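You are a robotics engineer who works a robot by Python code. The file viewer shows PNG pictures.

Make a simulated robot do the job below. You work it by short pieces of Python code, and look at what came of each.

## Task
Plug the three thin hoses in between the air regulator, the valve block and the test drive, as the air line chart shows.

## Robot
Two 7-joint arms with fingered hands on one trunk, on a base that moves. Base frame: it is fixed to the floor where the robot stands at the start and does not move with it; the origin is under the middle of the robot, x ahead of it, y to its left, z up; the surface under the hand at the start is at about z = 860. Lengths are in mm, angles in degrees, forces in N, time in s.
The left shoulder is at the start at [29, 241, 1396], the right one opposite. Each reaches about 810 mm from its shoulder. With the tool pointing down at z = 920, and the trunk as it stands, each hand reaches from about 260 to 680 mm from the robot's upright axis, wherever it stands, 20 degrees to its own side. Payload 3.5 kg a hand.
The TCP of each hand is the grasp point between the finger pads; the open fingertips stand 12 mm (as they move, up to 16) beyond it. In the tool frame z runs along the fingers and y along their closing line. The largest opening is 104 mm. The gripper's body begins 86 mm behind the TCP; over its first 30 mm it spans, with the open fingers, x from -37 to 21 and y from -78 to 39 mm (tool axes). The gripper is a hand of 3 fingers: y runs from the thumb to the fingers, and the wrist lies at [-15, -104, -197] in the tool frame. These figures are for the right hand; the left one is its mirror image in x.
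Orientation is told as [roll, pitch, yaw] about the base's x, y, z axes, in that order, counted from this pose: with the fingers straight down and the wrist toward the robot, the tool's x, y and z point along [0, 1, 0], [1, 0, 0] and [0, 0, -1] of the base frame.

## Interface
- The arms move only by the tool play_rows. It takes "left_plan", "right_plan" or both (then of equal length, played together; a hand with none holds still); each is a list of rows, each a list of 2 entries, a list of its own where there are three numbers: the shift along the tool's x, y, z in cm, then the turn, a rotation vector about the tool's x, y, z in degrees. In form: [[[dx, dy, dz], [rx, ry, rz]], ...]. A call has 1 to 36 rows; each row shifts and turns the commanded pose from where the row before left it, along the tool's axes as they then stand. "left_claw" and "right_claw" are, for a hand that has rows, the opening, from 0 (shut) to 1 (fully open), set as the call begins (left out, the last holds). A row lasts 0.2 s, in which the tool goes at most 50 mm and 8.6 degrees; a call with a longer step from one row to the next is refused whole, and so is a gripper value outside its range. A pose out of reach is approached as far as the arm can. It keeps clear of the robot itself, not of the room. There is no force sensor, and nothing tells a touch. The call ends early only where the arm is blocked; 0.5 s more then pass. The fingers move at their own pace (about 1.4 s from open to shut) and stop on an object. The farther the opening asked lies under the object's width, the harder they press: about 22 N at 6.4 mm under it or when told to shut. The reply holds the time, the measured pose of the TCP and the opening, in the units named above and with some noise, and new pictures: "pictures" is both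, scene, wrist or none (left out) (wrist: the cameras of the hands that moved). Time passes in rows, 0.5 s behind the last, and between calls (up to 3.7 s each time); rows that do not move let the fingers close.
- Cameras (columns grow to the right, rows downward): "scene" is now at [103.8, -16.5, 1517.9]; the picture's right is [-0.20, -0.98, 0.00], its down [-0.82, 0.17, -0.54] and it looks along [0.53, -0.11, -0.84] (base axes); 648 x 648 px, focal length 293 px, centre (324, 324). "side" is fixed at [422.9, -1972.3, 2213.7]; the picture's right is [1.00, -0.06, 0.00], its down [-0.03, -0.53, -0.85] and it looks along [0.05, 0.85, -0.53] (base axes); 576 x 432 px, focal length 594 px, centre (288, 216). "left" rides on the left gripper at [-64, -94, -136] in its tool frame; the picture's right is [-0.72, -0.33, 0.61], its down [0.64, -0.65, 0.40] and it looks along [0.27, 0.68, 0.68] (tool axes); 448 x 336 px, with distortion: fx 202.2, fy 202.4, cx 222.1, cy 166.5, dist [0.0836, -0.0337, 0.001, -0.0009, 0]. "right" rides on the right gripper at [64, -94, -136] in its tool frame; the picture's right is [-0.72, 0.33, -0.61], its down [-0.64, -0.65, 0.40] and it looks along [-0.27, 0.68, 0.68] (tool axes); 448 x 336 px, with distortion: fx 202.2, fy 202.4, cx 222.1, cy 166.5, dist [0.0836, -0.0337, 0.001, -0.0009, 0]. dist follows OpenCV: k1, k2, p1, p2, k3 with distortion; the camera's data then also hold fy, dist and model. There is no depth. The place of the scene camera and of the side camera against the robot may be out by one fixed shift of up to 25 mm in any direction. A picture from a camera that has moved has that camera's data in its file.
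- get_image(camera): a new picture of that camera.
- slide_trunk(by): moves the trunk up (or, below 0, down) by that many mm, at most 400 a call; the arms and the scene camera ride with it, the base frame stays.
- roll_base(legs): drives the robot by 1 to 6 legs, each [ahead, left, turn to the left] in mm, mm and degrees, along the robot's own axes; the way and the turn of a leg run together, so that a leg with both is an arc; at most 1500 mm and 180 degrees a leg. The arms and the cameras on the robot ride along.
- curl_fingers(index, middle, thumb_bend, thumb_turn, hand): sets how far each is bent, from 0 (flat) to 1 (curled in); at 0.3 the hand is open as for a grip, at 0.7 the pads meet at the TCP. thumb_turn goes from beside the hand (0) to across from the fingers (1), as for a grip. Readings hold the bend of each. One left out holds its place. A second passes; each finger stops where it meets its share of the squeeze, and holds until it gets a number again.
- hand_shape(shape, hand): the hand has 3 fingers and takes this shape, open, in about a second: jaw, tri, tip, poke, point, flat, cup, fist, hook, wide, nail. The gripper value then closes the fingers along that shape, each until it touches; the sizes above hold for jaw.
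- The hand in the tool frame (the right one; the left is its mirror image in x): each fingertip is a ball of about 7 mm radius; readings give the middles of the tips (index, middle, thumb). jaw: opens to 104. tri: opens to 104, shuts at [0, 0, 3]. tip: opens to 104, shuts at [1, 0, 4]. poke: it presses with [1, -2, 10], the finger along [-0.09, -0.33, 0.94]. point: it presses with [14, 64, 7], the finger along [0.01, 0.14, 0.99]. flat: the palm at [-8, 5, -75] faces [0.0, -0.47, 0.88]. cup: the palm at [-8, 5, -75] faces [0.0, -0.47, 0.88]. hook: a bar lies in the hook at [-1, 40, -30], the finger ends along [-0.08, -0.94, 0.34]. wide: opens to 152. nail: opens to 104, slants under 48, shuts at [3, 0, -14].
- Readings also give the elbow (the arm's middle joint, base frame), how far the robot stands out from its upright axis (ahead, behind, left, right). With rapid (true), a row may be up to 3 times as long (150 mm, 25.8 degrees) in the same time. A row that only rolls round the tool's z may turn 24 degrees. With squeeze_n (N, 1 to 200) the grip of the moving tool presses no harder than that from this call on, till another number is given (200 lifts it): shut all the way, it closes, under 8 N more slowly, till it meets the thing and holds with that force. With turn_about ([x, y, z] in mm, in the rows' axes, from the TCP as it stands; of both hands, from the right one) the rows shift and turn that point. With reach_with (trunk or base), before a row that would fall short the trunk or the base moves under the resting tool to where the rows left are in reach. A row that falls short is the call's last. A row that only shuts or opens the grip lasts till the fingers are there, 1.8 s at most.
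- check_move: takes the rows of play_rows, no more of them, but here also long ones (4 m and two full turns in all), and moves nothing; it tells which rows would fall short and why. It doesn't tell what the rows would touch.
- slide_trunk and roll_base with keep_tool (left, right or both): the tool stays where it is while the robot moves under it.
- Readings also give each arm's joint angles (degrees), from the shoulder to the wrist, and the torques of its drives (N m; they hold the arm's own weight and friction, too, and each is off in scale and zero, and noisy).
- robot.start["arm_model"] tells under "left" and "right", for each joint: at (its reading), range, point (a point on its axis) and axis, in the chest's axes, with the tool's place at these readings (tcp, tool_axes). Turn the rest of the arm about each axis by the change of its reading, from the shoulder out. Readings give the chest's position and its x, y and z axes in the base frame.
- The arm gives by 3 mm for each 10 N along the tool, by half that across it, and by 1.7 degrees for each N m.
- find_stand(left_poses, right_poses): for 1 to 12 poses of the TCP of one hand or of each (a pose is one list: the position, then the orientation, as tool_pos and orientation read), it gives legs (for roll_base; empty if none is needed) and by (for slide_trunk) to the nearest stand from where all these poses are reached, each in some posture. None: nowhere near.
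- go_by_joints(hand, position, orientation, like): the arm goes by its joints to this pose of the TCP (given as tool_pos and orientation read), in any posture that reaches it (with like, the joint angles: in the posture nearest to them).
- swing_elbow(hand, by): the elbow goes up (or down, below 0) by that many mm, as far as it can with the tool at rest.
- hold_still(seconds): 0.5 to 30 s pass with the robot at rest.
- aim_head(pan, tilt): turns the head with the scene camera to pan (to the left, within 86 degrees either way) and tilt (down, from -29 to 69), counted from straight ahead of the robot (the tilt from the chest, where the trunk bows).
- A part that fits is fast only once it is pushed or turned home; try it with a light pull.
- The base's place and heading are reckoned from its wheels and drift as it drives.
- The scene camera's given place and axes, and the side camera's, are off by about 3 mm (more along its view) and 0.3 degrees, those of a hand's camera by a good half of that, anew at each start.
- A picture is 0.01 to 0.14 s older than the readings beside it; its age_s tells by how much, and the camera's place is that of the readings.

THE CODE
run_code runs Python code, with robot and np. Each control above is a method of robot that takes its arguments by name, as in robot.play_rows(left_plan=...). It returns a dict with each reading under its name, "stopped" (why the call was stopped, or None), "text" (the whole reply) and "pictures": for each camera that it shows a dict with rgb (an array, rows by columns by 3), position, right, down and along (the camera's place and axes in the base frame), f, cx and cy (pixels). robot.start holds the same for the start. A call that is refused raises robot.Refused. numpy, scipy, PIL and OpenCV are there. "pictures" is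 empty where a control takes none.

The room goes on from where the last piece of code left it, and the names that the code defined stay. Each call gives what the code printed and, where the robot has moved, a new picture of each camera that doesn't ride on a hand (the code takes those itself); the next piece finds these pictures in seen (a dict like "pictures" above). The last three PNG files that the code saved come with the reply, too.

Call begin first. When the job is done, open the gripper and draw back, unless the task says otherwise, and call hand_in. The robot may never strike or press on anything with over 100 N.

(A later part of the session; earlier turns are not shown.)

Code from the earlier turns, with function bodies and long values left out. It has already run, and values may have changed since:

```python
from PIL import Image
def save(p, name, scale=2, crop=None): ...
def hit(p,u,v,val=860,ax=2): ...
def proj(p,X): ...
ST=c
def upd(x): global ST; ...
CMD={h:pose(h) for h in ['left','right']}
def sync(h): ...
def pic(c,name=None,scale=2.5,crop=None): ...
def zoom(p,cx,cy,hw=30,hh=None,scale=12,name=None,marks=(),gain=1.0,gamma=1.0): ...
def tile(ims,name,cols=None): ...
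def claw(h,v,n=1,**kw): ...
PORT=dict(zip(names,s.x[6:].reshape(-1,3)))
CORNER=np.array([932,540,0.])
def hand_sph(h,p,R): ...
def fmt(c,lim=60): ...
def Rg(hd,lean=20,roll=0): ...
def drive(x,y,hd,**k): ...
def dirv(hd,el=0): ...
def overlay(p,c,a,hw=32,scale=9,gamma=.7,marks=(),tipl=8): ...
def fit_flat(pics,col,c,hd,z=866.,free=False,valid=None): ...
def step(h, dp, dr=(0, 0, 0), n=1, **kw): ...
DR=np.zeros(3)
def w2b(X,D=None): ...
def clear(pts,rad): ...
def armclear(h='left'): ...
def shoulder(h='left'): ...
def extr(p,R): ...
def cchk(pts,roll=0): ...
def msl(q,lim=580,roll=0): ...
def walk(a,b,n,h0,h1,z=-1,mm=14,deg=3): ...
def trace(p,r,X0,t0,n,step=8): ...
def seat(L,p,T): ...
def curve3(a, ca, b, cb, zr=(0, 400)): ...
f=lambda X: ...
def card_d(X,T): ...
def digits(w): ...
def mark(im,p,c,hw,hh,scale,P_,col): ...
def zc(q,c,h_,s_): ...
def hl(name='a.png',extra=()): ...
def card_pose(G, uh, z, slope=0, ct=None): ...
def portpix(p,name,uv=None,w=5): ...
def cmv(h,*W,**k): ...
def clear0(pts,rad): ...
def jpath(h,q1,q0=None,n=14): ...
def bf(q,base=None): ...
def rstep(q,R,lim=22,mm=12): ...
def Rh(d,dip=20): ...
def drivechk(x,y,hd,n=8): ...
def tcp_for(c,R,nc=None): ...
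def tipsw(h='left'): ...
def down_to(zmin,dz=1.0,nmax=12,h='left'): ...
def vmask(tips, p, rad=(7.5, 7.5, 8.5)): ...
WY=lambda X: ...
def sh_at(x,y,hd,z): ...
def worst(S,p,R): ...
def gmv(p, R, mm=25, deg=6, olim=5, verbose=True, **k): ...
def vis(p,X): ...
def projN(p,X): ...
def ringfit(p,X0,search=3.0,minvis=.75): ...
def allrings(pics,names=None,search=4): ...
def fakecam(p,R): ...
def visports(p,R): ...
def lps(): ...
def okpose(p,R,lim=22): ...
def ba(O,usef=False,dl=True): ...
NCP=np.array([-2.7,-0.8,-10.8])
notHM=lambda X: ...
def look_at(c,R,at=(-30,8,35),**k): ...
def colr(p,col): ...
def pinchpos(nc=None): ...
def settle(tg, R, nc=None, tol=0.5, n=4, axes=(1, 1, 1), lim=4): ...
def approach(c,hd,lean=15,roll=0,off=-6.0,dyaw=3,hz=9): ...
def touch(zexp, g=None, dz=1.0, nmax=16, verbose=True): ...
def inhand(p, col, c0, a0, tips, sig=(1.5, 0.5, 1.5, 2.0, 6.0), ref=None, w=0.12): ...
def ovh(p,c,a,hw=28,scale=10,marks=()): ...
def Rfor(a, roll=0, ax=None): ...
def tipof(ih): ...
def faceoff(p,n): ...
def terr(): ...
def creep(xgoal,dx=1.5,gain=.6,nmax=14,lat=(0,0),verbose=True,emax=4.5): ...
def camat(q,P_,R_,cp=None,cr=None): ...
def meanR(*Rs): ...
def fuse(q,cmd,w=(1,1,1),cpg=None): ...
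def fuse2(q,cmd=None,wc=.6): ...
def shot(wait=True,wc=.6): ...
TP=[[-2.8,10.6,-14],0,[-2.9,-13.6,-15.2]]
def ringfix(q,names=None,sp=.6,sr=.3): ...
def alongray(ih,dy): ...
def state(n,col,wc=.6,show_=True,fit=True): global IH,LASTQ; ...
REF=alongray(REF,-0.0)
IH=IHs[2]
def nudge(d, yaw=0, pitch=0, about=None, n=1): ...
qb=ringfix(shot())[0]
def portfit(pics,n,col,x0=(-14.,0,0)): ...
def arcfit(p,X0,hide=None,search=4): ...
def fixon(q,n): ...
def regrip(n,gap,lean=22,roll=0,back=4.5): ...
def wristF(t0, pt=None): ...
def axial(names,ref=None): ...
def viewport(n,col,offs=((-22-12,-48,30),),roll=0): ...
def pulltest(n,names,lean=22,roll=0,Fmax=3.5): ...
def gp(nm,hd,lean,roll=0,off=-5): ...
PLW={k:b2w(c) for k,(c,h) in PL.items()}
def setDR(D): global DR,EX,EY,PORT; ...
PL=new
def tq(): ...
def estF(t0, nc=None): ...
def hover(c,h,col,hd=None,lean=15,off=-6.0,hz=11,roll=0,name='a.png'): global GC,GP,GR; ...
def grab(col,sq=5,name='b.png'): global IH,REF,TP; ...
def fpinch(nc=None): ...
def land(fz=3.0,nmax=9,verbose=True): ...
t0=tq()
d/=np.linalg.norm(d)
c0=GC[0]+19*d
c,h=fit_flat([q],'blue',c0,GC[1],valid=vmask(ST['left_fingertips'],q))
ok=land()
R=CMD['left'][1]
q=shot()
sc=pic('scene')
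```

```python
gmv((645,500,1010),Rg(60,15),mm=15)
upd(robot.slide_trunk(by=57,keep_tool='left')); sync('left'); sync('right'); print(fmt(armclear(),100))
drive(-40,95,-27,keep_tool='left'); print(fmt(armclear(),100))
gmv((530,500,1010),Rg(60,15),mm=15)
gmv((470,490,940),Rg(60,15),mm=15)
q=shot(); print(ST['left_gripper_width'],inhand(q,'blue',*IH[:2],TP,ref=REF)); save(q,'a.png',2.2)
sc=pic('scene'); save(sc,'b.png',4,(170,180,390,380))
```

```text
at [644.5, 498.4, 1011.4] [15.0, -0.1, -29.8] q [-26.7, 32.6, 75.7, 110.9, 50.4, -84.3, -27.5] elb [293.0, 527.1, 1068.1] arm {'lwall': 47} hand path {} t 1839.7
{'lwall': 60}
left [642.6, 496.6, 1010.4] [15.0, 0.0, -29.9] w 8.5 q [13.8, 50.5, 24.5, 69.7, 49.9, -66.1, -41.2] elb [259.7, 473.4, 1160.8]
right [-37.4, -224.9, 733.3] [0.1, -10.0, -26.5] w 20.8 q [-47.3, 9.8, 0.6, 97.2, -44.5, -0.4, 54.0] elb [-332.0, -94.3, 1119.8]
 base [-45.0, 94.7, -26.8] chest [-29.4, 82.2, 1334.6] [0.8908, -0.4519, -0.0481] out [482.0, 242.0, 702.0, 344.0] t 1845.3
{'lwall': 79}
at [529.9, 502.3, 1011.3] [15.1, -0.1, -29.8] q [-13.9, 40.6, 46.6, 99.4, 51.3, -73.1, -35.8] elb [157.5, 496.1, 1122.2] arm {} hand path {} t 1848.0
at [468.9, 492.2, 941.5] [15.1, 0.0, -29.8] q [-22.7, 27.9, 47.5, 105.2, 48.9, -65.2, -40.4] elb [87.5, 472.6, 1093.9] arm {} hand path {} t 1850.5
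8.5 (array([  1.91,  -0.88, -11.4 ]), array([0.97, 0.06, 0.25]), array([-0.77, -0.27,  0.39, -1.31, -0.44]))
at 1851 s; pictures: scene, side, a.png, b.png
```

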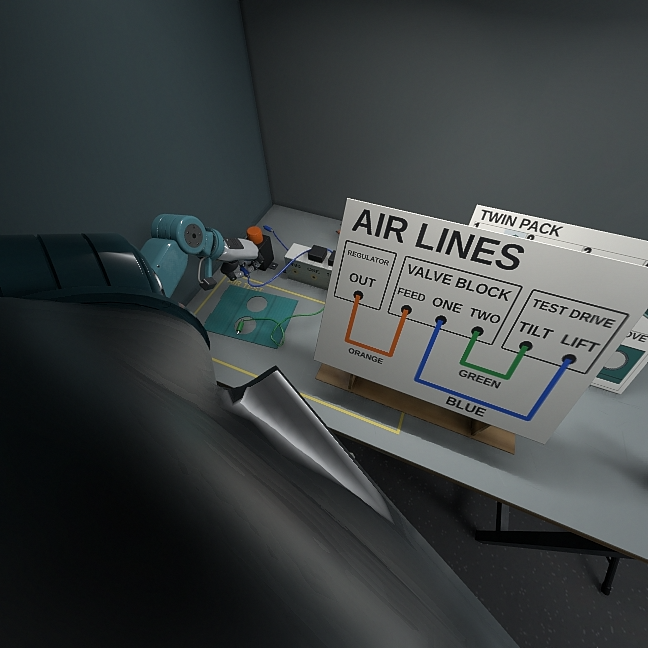

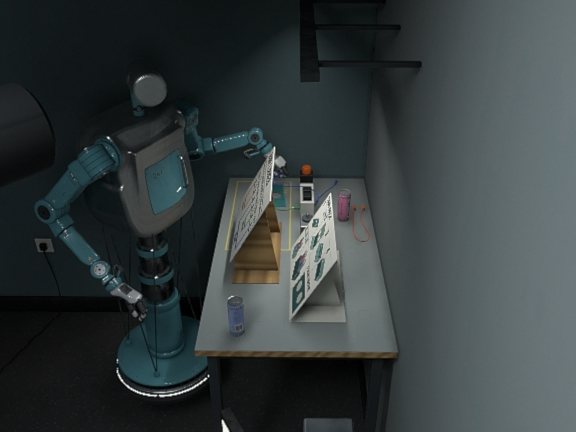

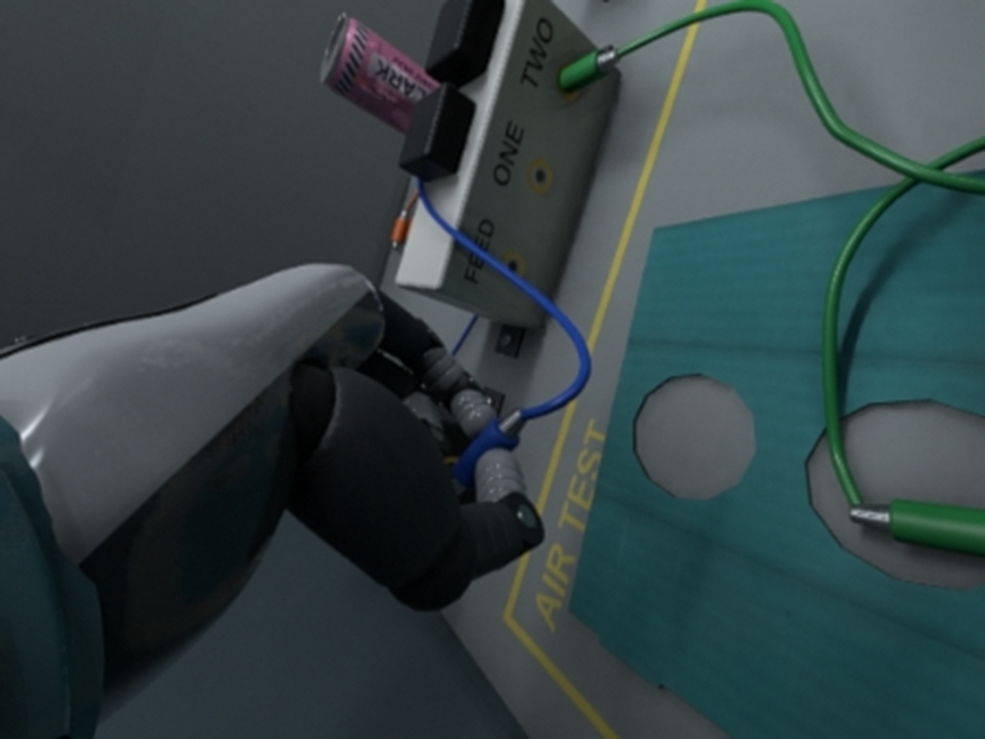

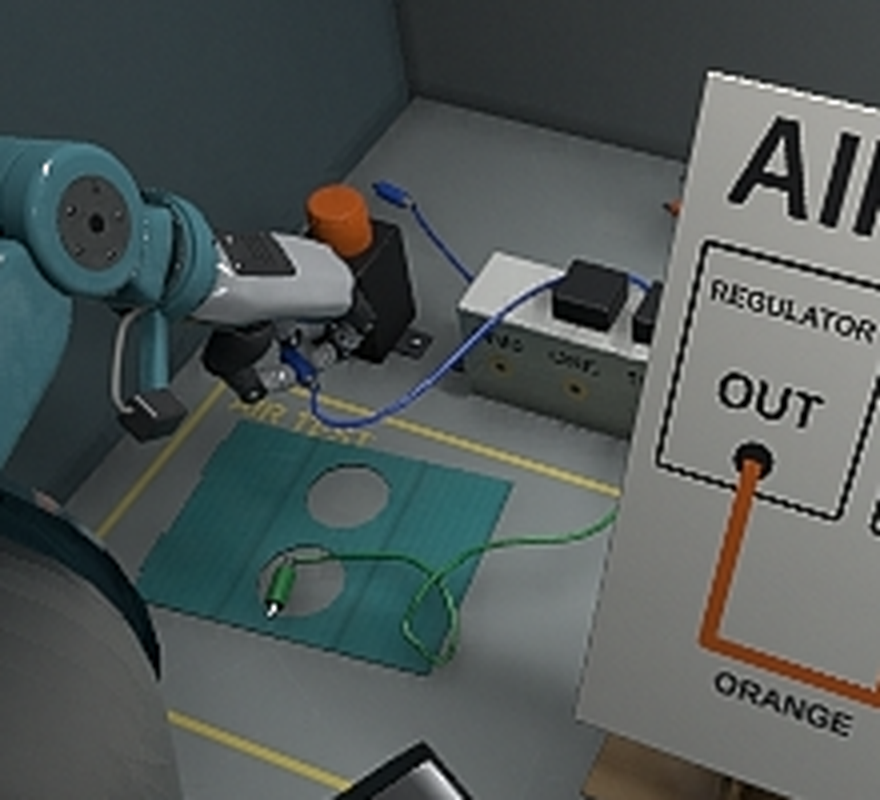

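```python
def putdown(xy,hd,zs=867.5,lean=15,op=0.24):
    R=Rg(hd,lean); nc=IH[0]
    gmv(tcp_for([xy[0],xy[1],zs+25],R,nc),R,mm=15,deg=4)
    gmv(tcp_for([xy[0],xy[1],zs+0.3],R,nc),R,mm=5,verbose=False)
    print('down',fpinch(nc)); claw('left',op); step('left',[0,0,35],n=4)
putdown((400,530),78)
q=look_at(np.array([400,530,867.]),Rg(78,15)); q=fuse2(q,CMD['left'][0])
cb2,hb2=fit_flat([q],'blue',np.array([400,530,867.5]),75,z=867.5,valid=notHM); print(cb2,hb2); save(q,'a.png',2.2)
sc=pic('scene'); save(sc,'b.png',4,(170,180,390,380))
```

```text
at [400.9, 533.1, 882.5] [15.0, -0.1, -12.1] q [-26.9, 13.5, 52.3, 105.8, 38.1, -56.5, -34.9] elb [26.1, 427.1, 1075.3] arm {} hand path {'table': 39} t 1853.3
down [398.92 531.57 870.25]
[397.92 532.36 867.5 ] 89.02359826467166
at 1859 s; pictures: scene, side, a.png, b.png
```

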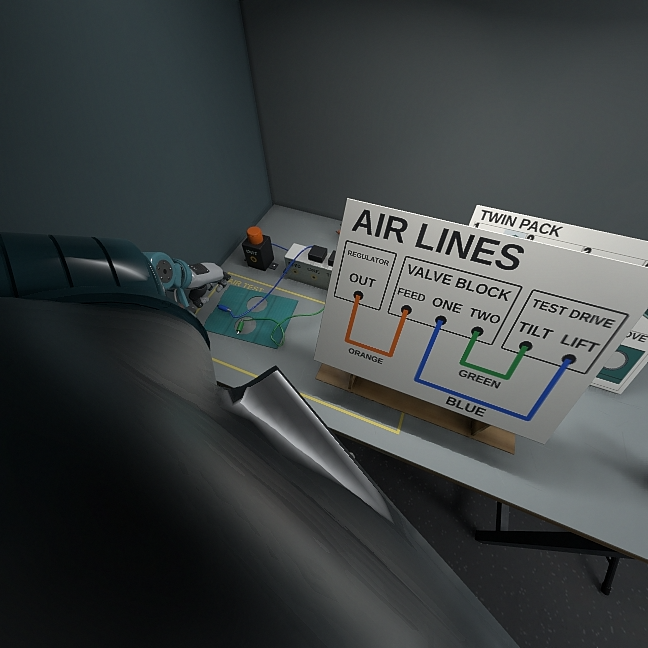

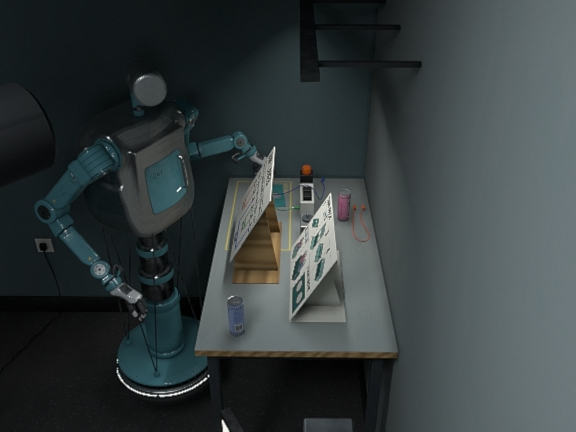

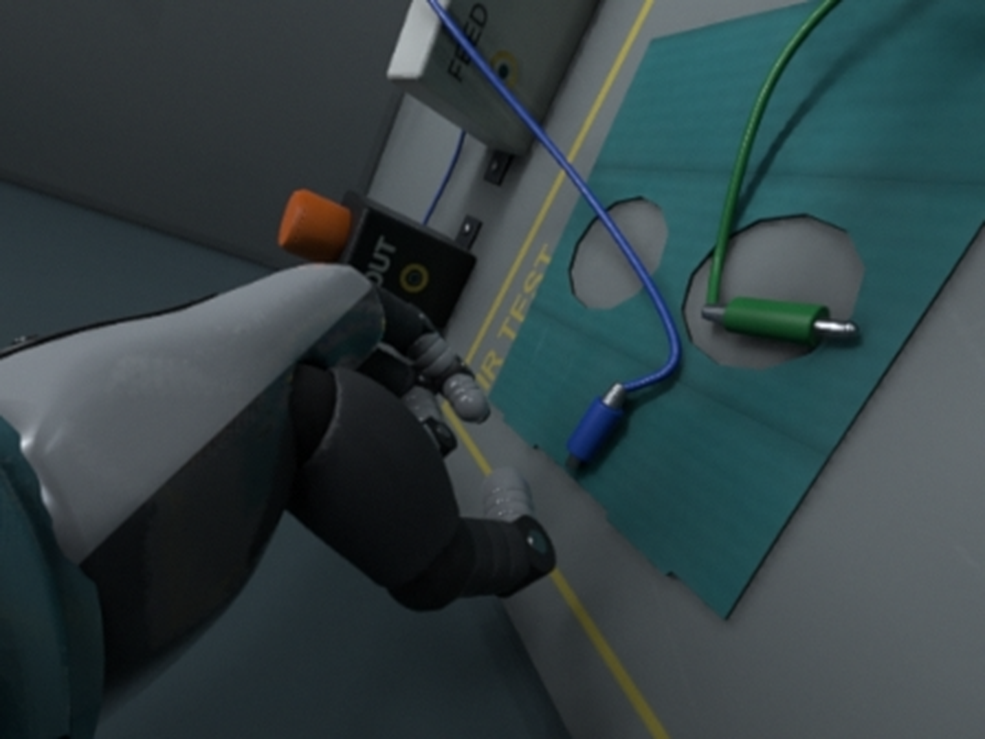

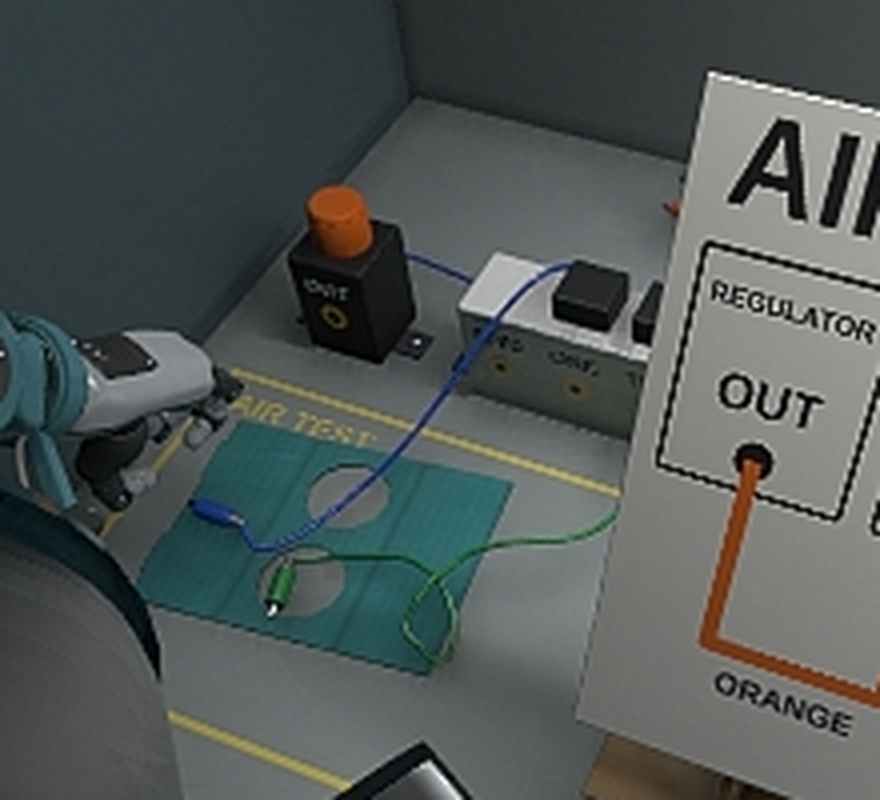

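```python
gmv((430,500,990),Rg(80,10),verbose=False); q1=shot()
gmv((520,470,1020),Rg(85,10),verbose=False); q2=shot()
for i,n,p,uv,s in allrings([q,q1,q2],['ONE','FEED','OUT'],5): print(i,n,uv-proj(p,PORT[n]),s)
gmv((690,530,1020),Rg(90,10)); 
gmv((720,550,1010),Rg(95,5)); 
qa=shot(); save(qa,'a.png',2.5)
```

```text
0 FEED [-0.72  1.41] 0.8015799957617544
0 OUT [0.89 2.69] 0.6558489471868734
1 ONE [-0.97  0.93] 0.7424171743949197
1 FEED [-0.38  0.74] 0.4679151095366948
2 ONE [-0.89  1.23] 0.6434268620919947
2 FEED [0.22 0.72] 0.4414220862031548
at [689.7, 531.9, 1020.8] [10.2, 0.1, -0.2] q [36.1, 49.2, 16.4, 50.3, 27.0, -63.3, -16.2] elb [316.1, 436.3, 1191.3] arm {} hand path {} t 1865.1
at [714.5, 548.6, 1012.7] [6.0, 0.1, 4.2] q [64.8, 50.5, 8.3, 11.2, 23.5, -47.4, -26.6] elb [365.6, 416.6, 1267.9] arm {} hand path {} t 1866.2
at 1867 s; pictures: scene, side, a.png
```

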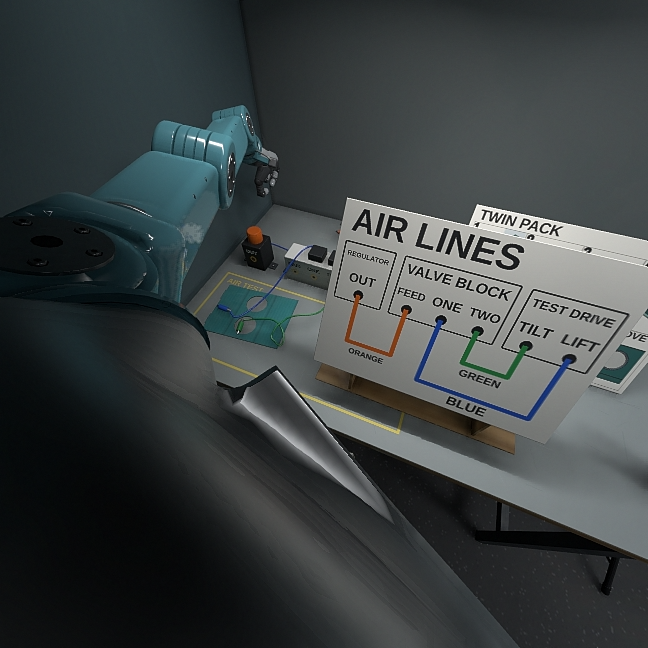

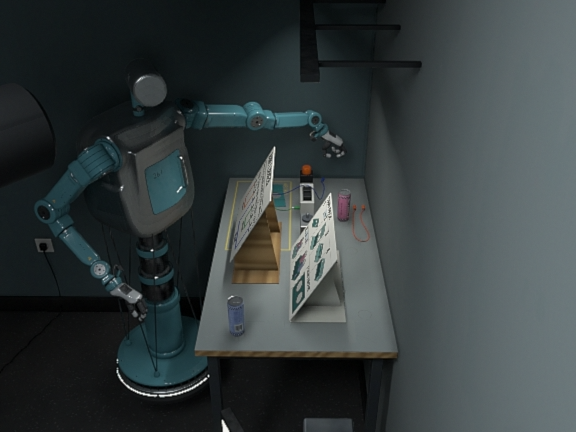

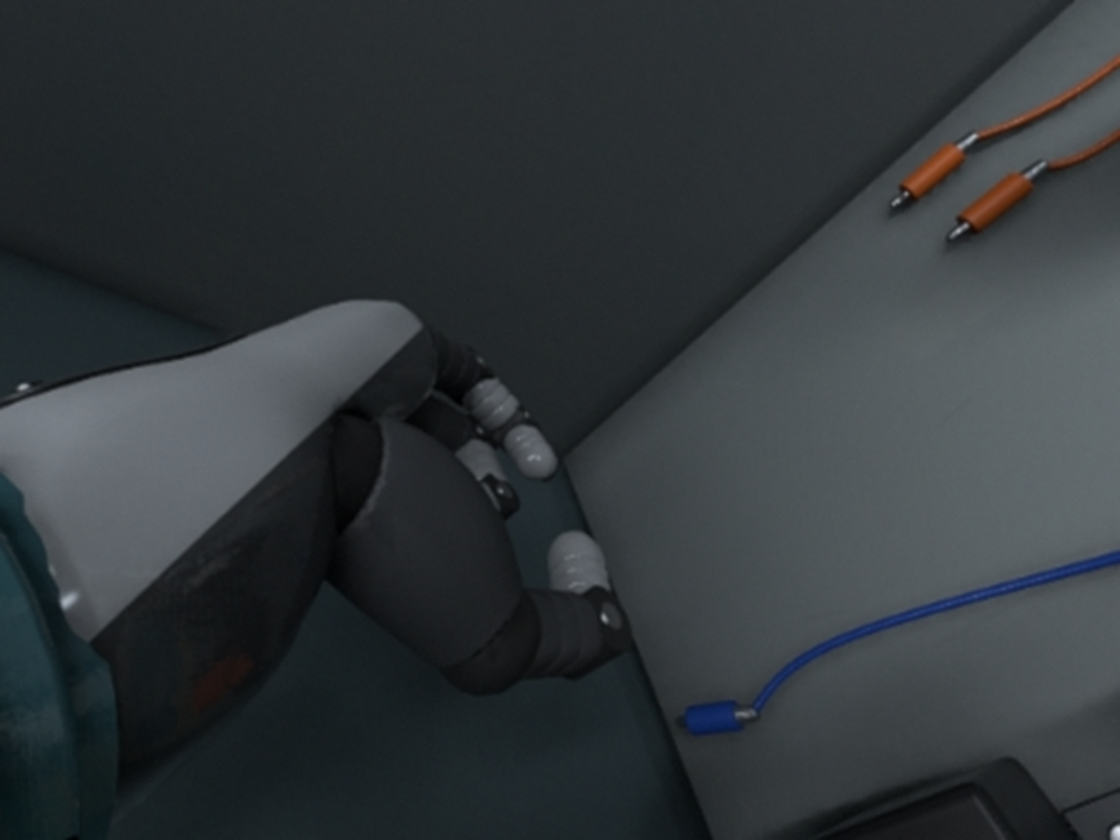

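```python
cb1,hb1=fit_flat([qa],'blue',hit(qa,285,287,866),65,valid=notHM); print(cb1,hb1)
for uv in [(302,283),(315,268),(335,256.5),(380,243),(415,231),(447,222.5)]: print(hit(qa,*uv,862.5))
print('wall',hit(qa,250,240,860),hit(qa,283,330,860),'corner',hit(qa,227,183,860),'back',hit(qa,330,90,860),w2b(CORNER))
gmv((700,450,1010),Rg(90,0)); qb=shot(); save(qb,'a.png',2.5)
```

```text
[671.46 607.27 866.  ] 75.63252754620507
[667.47 585.08 862.5 ]
[674.8  561.22 862.5 ]
[675.92 533.56 862.5 ]
[668.96 487.13 862.5 ]
[665.45 456.09 862.5 ]
[660.72 432.6  862.5 ]
wall [746.86 633.02 860.  ] [635.64 636.12 860.  ] corner [867.61 634.2  860.  ] back [871.97 400.86 860.  ] [878.38 638.55   0.  ]
RESYNC clock: 1868.3
left_tool_pos: [691.9, 447.1, 1012.6]
left_orientation: [1.0, 0.1, -0.7]
left_gripper_width: 25.2
left_shape: nail
left_bend: [0.71, 0.93, 0.5, 1.0]
left_fingertips: [[-3.7, 19.6, -14.1], [8.7, -4.5, -47.0], [-2.5, -20.5, -14.7]]
left_joint angles: [34.7, 42.7, 17.5, 58.3, 28.0, -67.7, -8.6]
left_joint torques: [9.61, 10.01, 1.59, 5.05, 0.3, 0.57, -0.03]
left_elbow: [314.3, 414.6, 1166.3]
right_tool_pos: [-37.5, -225.0, 733.4]
right_orientation: [0.1, -9.9, -26.5]
right_gripper_width: 20.8
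right_shape: jaw
right_bend: [0.62, 0.62, 0.62, 1.0]
right_fingertips: [[5.7, 16.7, 4.1], [
HALT {}
left [691.9, 447.1, 1012.6] [1.0, 0.1, -0.7] w 25.2 q [34.7, 42.7, 17.5, 58.3, 28.0, -67.7, -8.6] elb [314.3, 414.6, 1166.3]
 base [-45.0, 94.7, -26.8] chest [-30.1, 83.2, 1334.7] [0.8909, -0.4518, -0.0476] out [556.0, 241.0, 689.0, 344.0] t 1868.3
Traceback (most recent call last):
  File "code318", line 4, in <module>
    gmv((700,450,1010),Rg(90,0)); qb=shot(); save(qb,'a.png',2.5)
    ~~~^^^^^^^^^^^^^^^^^^^^^^^^^
  File "code267", line 26, in gmv
    if x['stopped'] or np.linalg.norm(pose('left')[0]-Q[i-1][0])>8 or min(c.values())<3: print('HALT',fmt(c)); show('left'); raise RuntimeError('halt')
                                                                                                                             ^^^^^^^^^^^^^^^^^^^^^^^^^^
RuntimeError: halt
at 1868 s; pictures: scene, side
```

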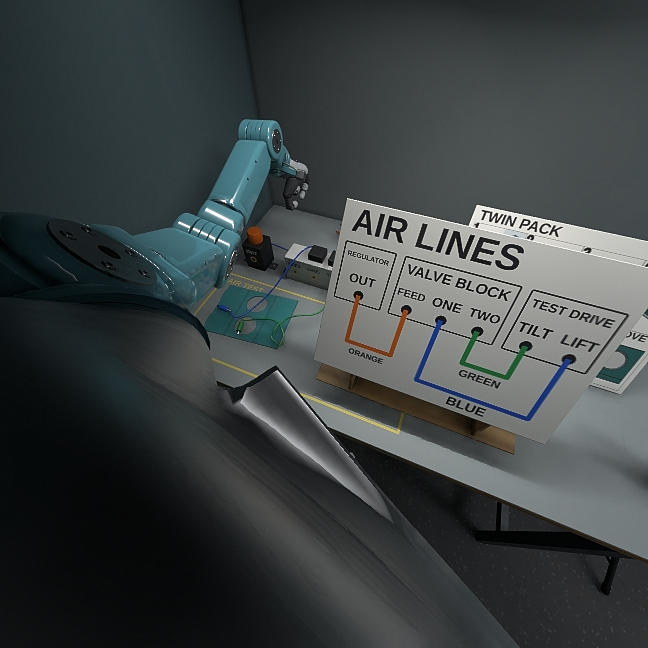

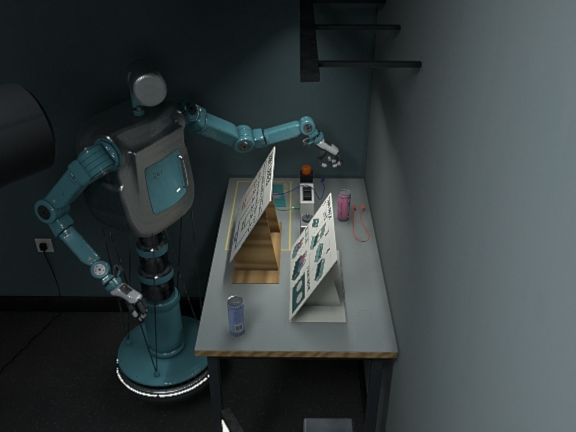

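```python
gmv((690,490,1015),Rg(90,8))
drive(10,145,-40,keep_tool='left'); drive(10,200,-50,keep_tool='left')
upd(robot.slide_trunk(by=-57,keep_tool='left')); sync('left'); sync('right'); print(fmt(armclear(),100))
gmv((740,450,1010),Rg(90,0)); qb=shot(); save(qb,'a.png',2.5)
```

```text
at [688.6, 491.2, 1013.7] [8.1, 0.1, -0.1] q [33.6, 45.6, 16.3, 56.9, 25.4, -65.6, -10.6] elb [317.0, 426.6, 1173.7] arm {} hand path {} t 1869.1
left [690.2, 489.7, 1013.7] [8.0, 0.0, -0.3] w 25.2 q [-5.6, 40.4, 49.2, 91.4, 27.7, -77.2, -1.5] elb [322.7, 471.7, 1118.6]
right [-53.1, -166.0, 733.7] [0.0, -9.9, -39.8] w 20.8 q [-47.2, 9.7, 0.6, 97.0, -44.5, -0.3, 54.0] elb [-309.7, 30.5, 1124.5]
 base [12.2, 142.7, -40.3] chest [23.1, 130.9, 1334.3] [0.7635, -0.6441, -0.0474] out [352.0, 242.0, 744.0, 344.0] t 1871.6
left [691.5, 489.4, 1012.6] [7.9, 0.1, -0.7] w 25.2 q [-13.7, 34.1, 60.7, 99.6, 25.5, -80.8, 1.1] elb [326.7, 490.2, 1102.0]
right [-107.7, -92.5, 734.1] [0.2, -9.8, -49.6] w 20.8 q [-47.2, 9.7, 0.6, 97.0, -44.5, -0.3, 54.1] elb [-325.9, 145.0, 1120.3]
 base [11.2, 196.9, -49.9] chest [19.3, 187.2, 1335.2] [0.6425, -0.7648, -0.0476] out [269.0, 242.0, 756.0, 344.0] t 1873.9
{'lwall': 77}
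at [739.8, 450.2, 1009.6] [0.1, 0.0, 0.2] q [-4.2, 44.0, 58.3, 92.4, 31.3, -85.6, 5.4] elb [388.6, 476.8, 1077.7] arm {} hand path {} t 1876.7
at 1877 s; pictures: scene, side, a.png
```

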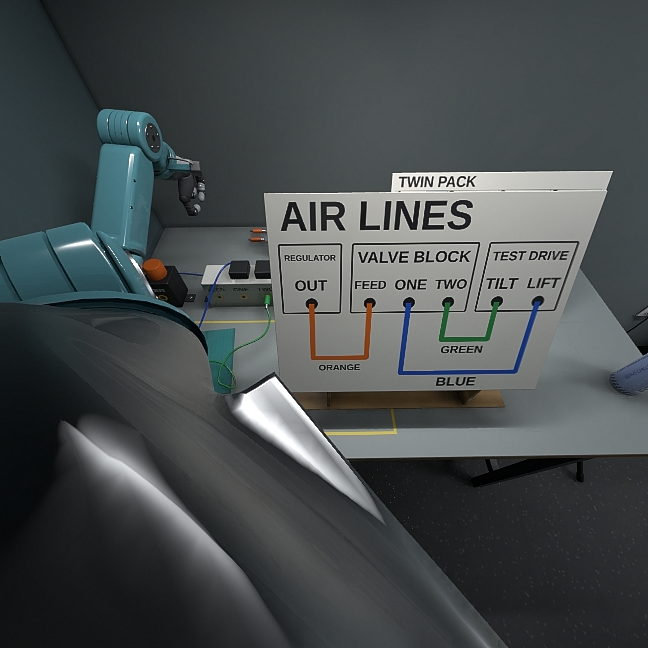

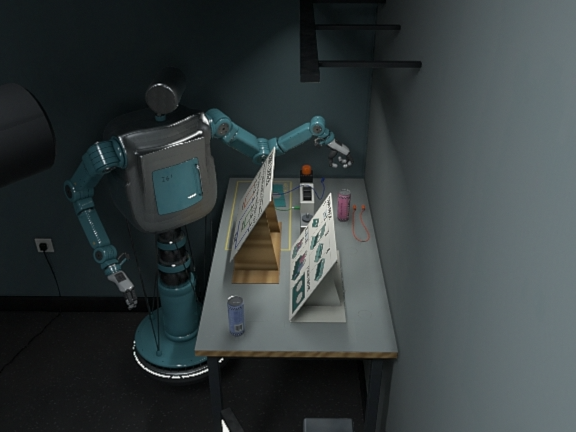

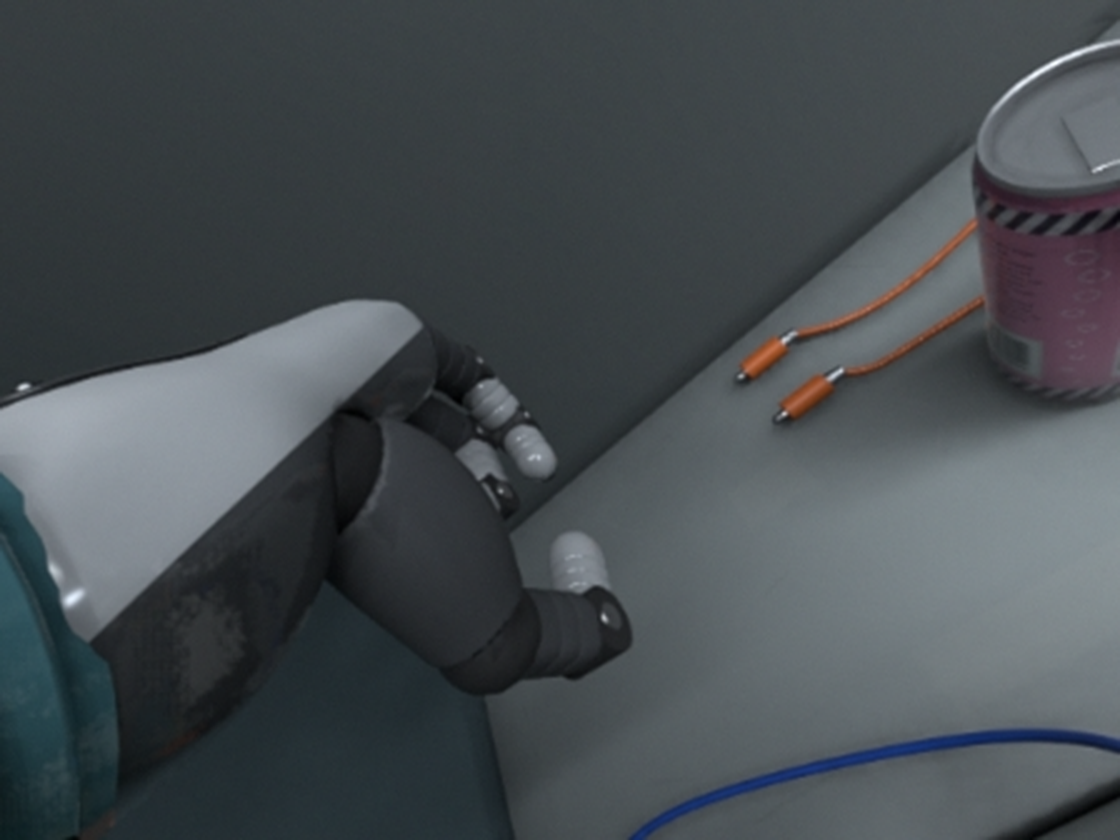

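```python
def reg_orange(q):
    d=[]
    for nm in ('o1','o2'):
        c,h=fit_flat([q],'orange',w2b(PLW[nm]),90,valid=notHM); d.append(c-w2b(PLW[nm])); PL[nm]=(c,h)
    print('shift',d); d=np.mean(d,0); setDR(DR+[d[0],d[1],0])
reg_orange(qb)
pts=[hit(qb,u/2.5,v/2.5,862.5) for u,v in [(640,833),(700,800),(800,772),(900,748),(1020,735),(1110,745)]]; print(np.round(pts))
for y in (465,475,485):
  for hd,lean,roll in ((90,0,0),(90,-8,0),(90,0,-6),(90,-8,-6),(100,0,0),(100,0,-6),(110,0,0)):
    R=Rg(hd,lean,roll); p=tcp_for([668,y,867],R,NCP); c=clear(*hand_sph('left',p,R)); c.pop('table'); print(y,hd,lean,roll,fmt(c,40))
```

```text
shift [array([-1.24,  4.24, -0.  ]), array([-1.68,  4.65, -0.  ])]
[[676. 556. 862.]
 [675. 519. 862.]
 [667. 469. 862.]
 [660. 428. 862.]
 [648. 390. 862.]
 [636. 369. 862.]]
465 90 0 0 {'valve': 8, 'reg': 3}
465 90 -8 0 {'valve': 17, 'reg': -10}
465 90 0 -6 {'valve': 9, 'reg': 9}
465 90 -8 -6 {'valve': 18, 'reg': -5}
465 100 0 0 {'valve': 1, 'reg': 8}
465 100 0 -6 {'valve': 4, 'reg': 11}
465 110 0 0 {'valve': -6, 'reg': 13}
475 90 0 0 {'valve': 18, 'reg': -4}
475 90 -8 0 {'valve': 27, 'reg': -15}
475 90 0 -6 {'valve': 19, 'reg': 3}
475 90 -8 -6 {'valve': 28, 'reg': -8}
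475 100 0 0 {'valve': 11, 'reg': 0}
475 100 0 -6 {'valve': 13, 'reg': 5}
475 110 0 0 {'valve': 4, 'reg': 5}
485 90 0 0 {'valve': 28, 'reg': -9}
485 90 -8 0 {'valve': 37, 'reg': -16}
485 90 0 -6 {'valve': 29, 'reg': -1}
485 90 -8 -6 {'valve': 38, 'reg': -9}
485 100 0 0 {'valve': 21, 'reg': -6}
485 100 0 -6 {'valve': 23, 'reg': -1}
485 110 0 0 {'valve': 14, 'reg': -3}
at 1877 s; pictures: none, as the robot has not moved
```

```python
upd(robot.hand_shape(shape='jaw',hand='left')); claw('left',0.7); print(ST['left_fingertips'])
R=Rg(90,0,2); TH=np.array(ST['left_fingertips'][2]); TH=np.array([0,-44.,4])
p=tcp_for([651,470,869],R,TH); print(p,fmt(clear(*hand_sph('left',p,R)),50),worst(shoulder(),p,R))
gmv(p+[0,0,120],R); gmv(p+[0,0,22],R,mm=12)
q=shot(); T=tipsw(); print(T)
zoom(q,270,260,70,scale=6,gamma=.6,marks=[proj(q,T[2]),proj(q,np.r_[T[2][:2],862])]).save('a.png'); save(q,'b.png',2)
```

```text
[[-6.2, 40.9, 4.8], [10.6, 42.2, 3.9], [0.3, -39.8, 4.4]]
[694.83 470.   874.53] {'valve': 19, 'reg': 16, 'table': 34} (np.float64(-2.034566339259399), np.float64(449.1862644526425))
at [694.6, 469.5, 993.0] [0.2, -1.9, 0.2] q [-10.9, 34.8, 65.9, 102.8, 32.1, -85.3, 2.6] elb [340.0, 482.1, 1051.7] arm {} hand path {} t 1880.6
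at [694.1, 469.9, 896.3] [0.2, -1.8, 0.2] q [-10.6, 27.0, 61.0, 93.8, 28.7, -69.5, -1.9] elb [310.8, 461.4, 1024.9] arm {} hand path {'valve': 28, 'reg': 29} t 1883.9
[array([738.53, 464.57, 893.56]), array([736.76, 481.06, 893.76]), array([650.43, 469.56, 891.71])]
at 1884 s; pictures: scene, side, a.png, b.png
```

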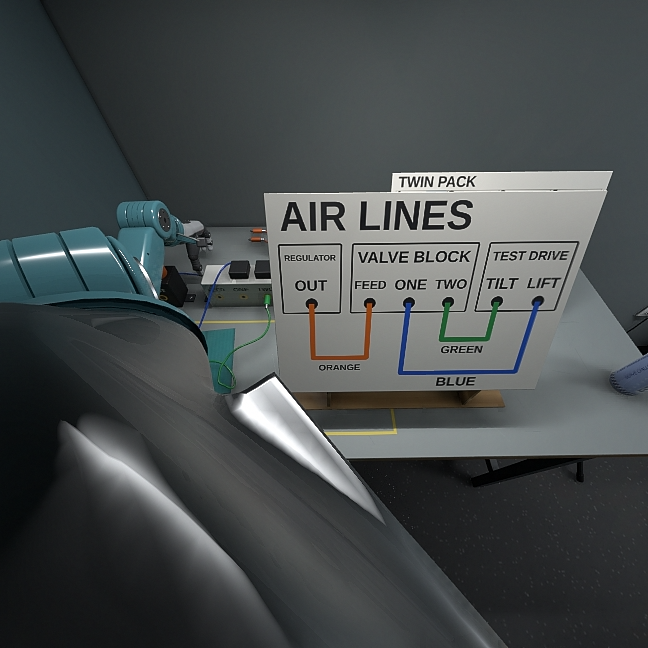

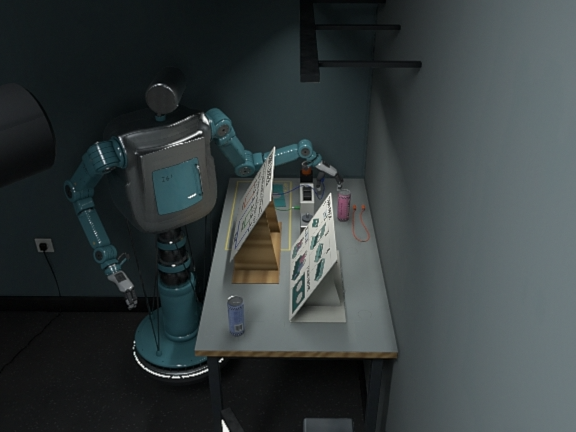

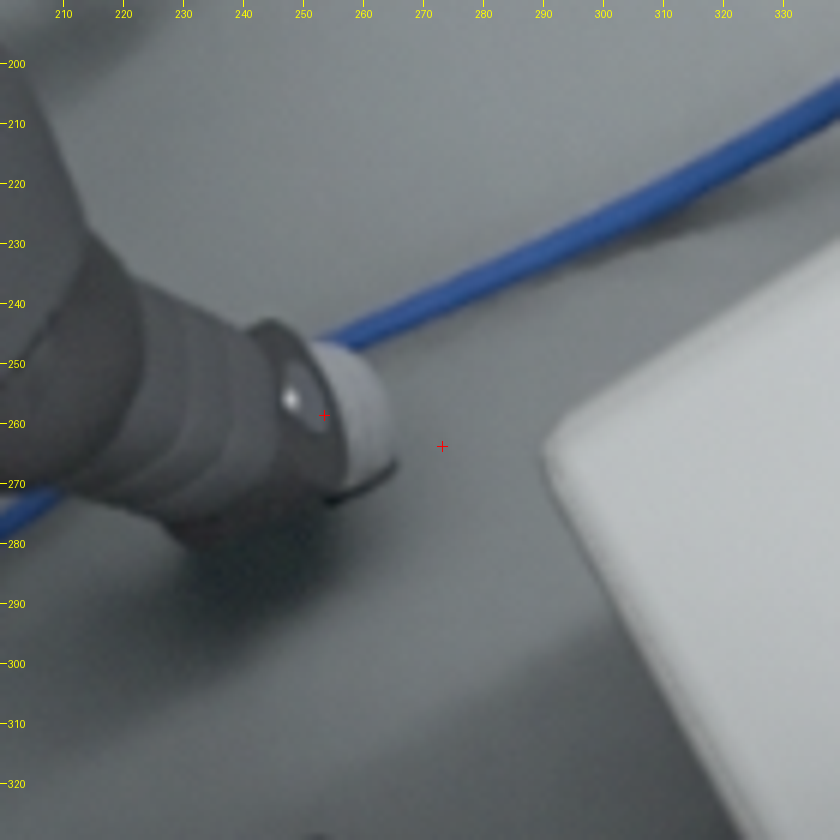

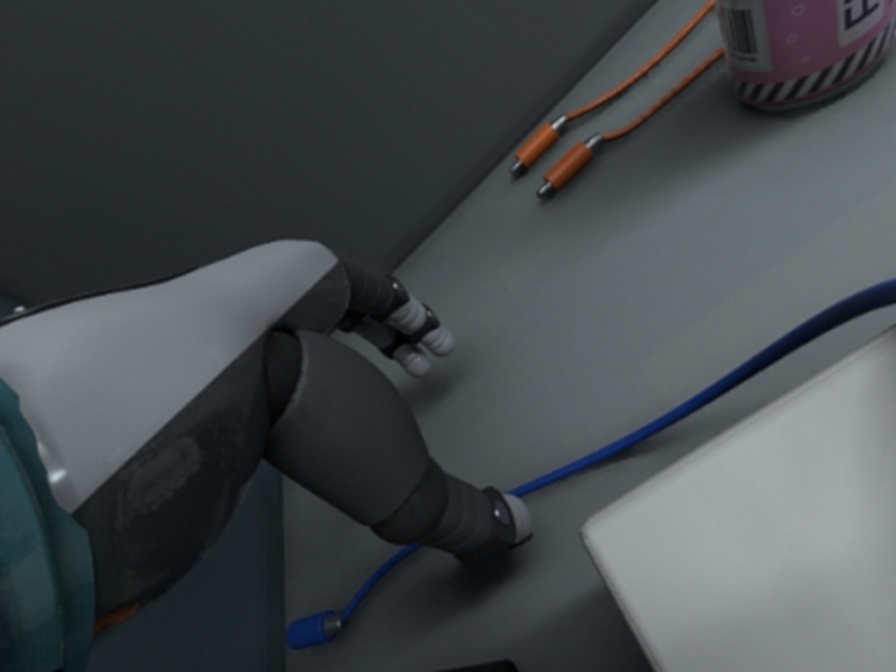

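```python
gmv(p+[0,0,4],R,mm=6,verbose=False); step('left',[0,0,-1.5]); t0=tq()
for i in range(7):
    step('left',[0,0,-1]); F=estF(t0,TH); print(fpinch(TH),F)
    if F[2]<-2.5 and fpinch(TH)[2]<871: break
step('left',[0,0,2.2]); print(fpinch(TH),fmt(armclear(),60))
p0=CMD['left'][0].copy()
gmv(p0+[50,0,0],R,mm=7); q1=shot()
gmv(p0+[100,0,0],R,mm=7); q2=shot(); print(fpinch(TH))
tile([Image.fromarray(q['rgb']).resize((784,588),Image.LANCZOS) for q in (q1,q2)],'a.png')
```

```text
[650.8  468.66 870.24] [ 0.04 -0.05 -0.06]
[651.44 468.8  868.82] [-1.63 -0.19  1.74]
[650.9  468.85 869.06] [-0.86 -0.02  0.99]
[651.54 468.92 868.92] [-0.14 -0.08  0.31]
[651.29 468.86 867.44] [-1.11 -0.2   0.52]
[651.34 468.8  867.33] [ 0.04 -0.08 -1.89]
[651.44 468.8  867.28] [-0.06 -0.16 -3.94]
[651.51 468.69 867.17] {'reg': 48}
at [743.8, 468.6, 873.0] [0.1, -1.9, 0.2] q [-3.4, 33.7, 56.1, 77.1, 28.0, -62.0, -4.6] elb [354.9, 454.9, 1038.8] arm {'reg': 47} hand path {'valve': 23, 'reg': 16, 'table': 32} t 1892.4
at [793.7, 471.2, 872.9] [0.1, -1.8, 0.2] q [6.3, 42.1, 50.4, 59.2, 28.8, -56.2, -8.1] elb [406.2, 440.8, 1067.9] arm {} hand path {'bwall': 27, 'table': 32} t 1895.9
[749.86 471.01 867.56]
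at 1896 s; pictures: scene, side, a.png
```

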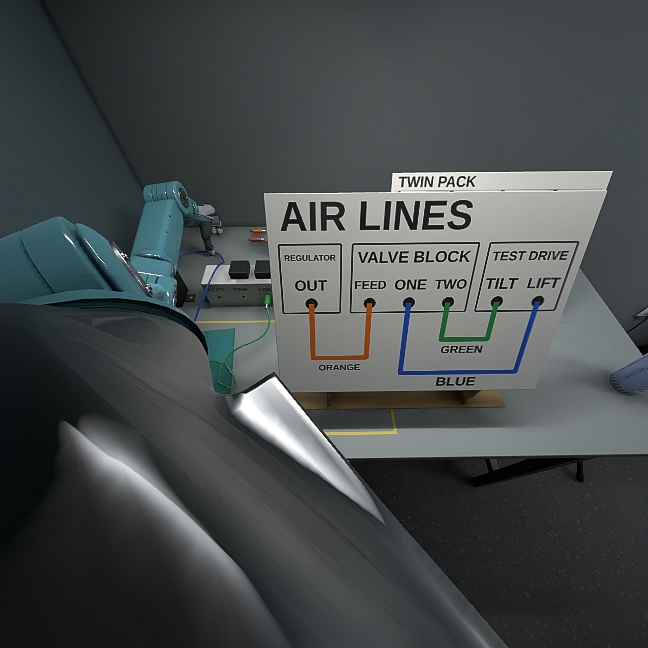

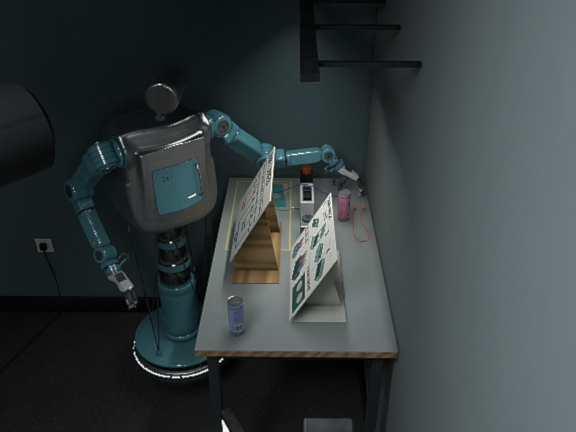

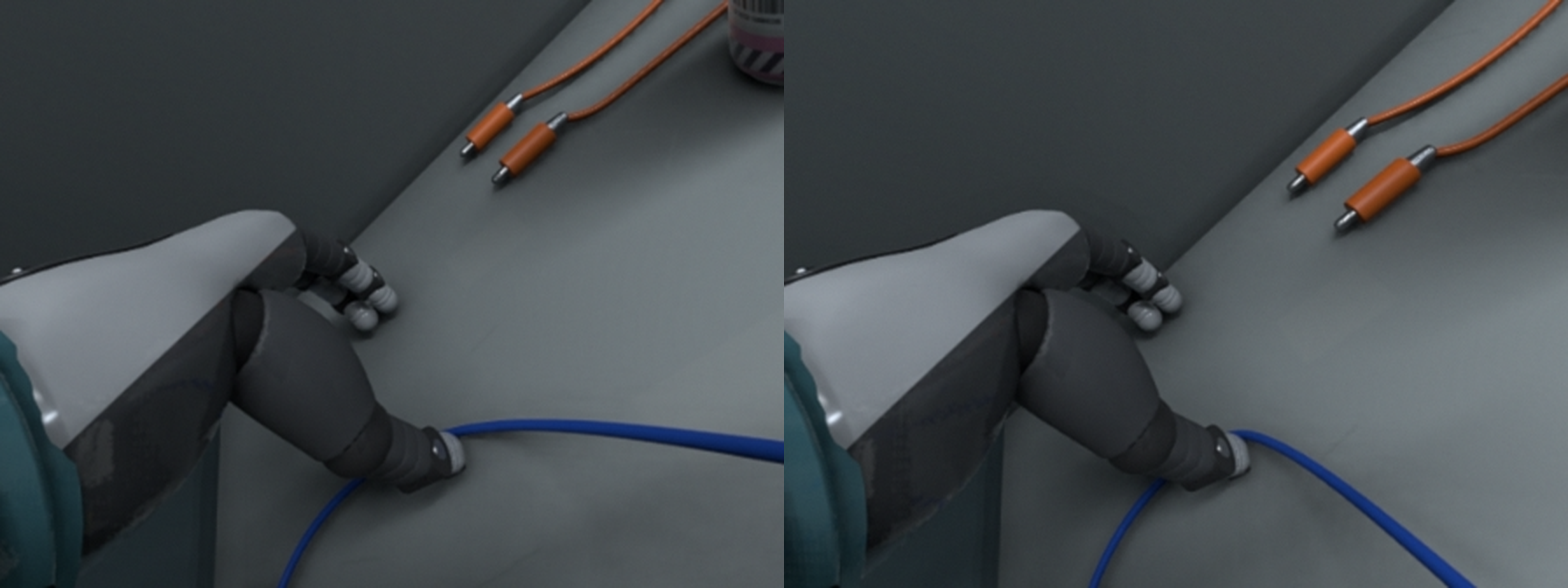

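```python
step('left',[-6,0,20],n=3)
upd(robot.hand_shape(shape='nail',hand='left')); claw('left',0.22,squeeze_n=5)
gmv((740,500,980),Rg(90,5)); gmv((715,545,1000),Rg(90,8)); qa=shot(); save(qa,'a.png',2.5)
sc=pic('scene'); save(sc,'b.png',4,(110,160,330,360))
```

```text
at [738.5, 498.8, 980.4] [4.8, -0.1, 0.1] q [-6.9, 42.0, 62.0, 87.6, 28.9, -79.9, -2.3] elb [374.0, 480.9, 1070.6] arm {} hand path {} t 1902.2
at [713.9, 543.4, 999.0] [8.0, 0.1, 0.0] q [-12.7, 41.6, 70.0, 90.9, 30.5, -83.1, -7.0] elb [357.7, 501.0, 1079.1] arm {} hand path {} t 1903.3
at 1904 s; pictures: scene, side, a.png, b.png
```

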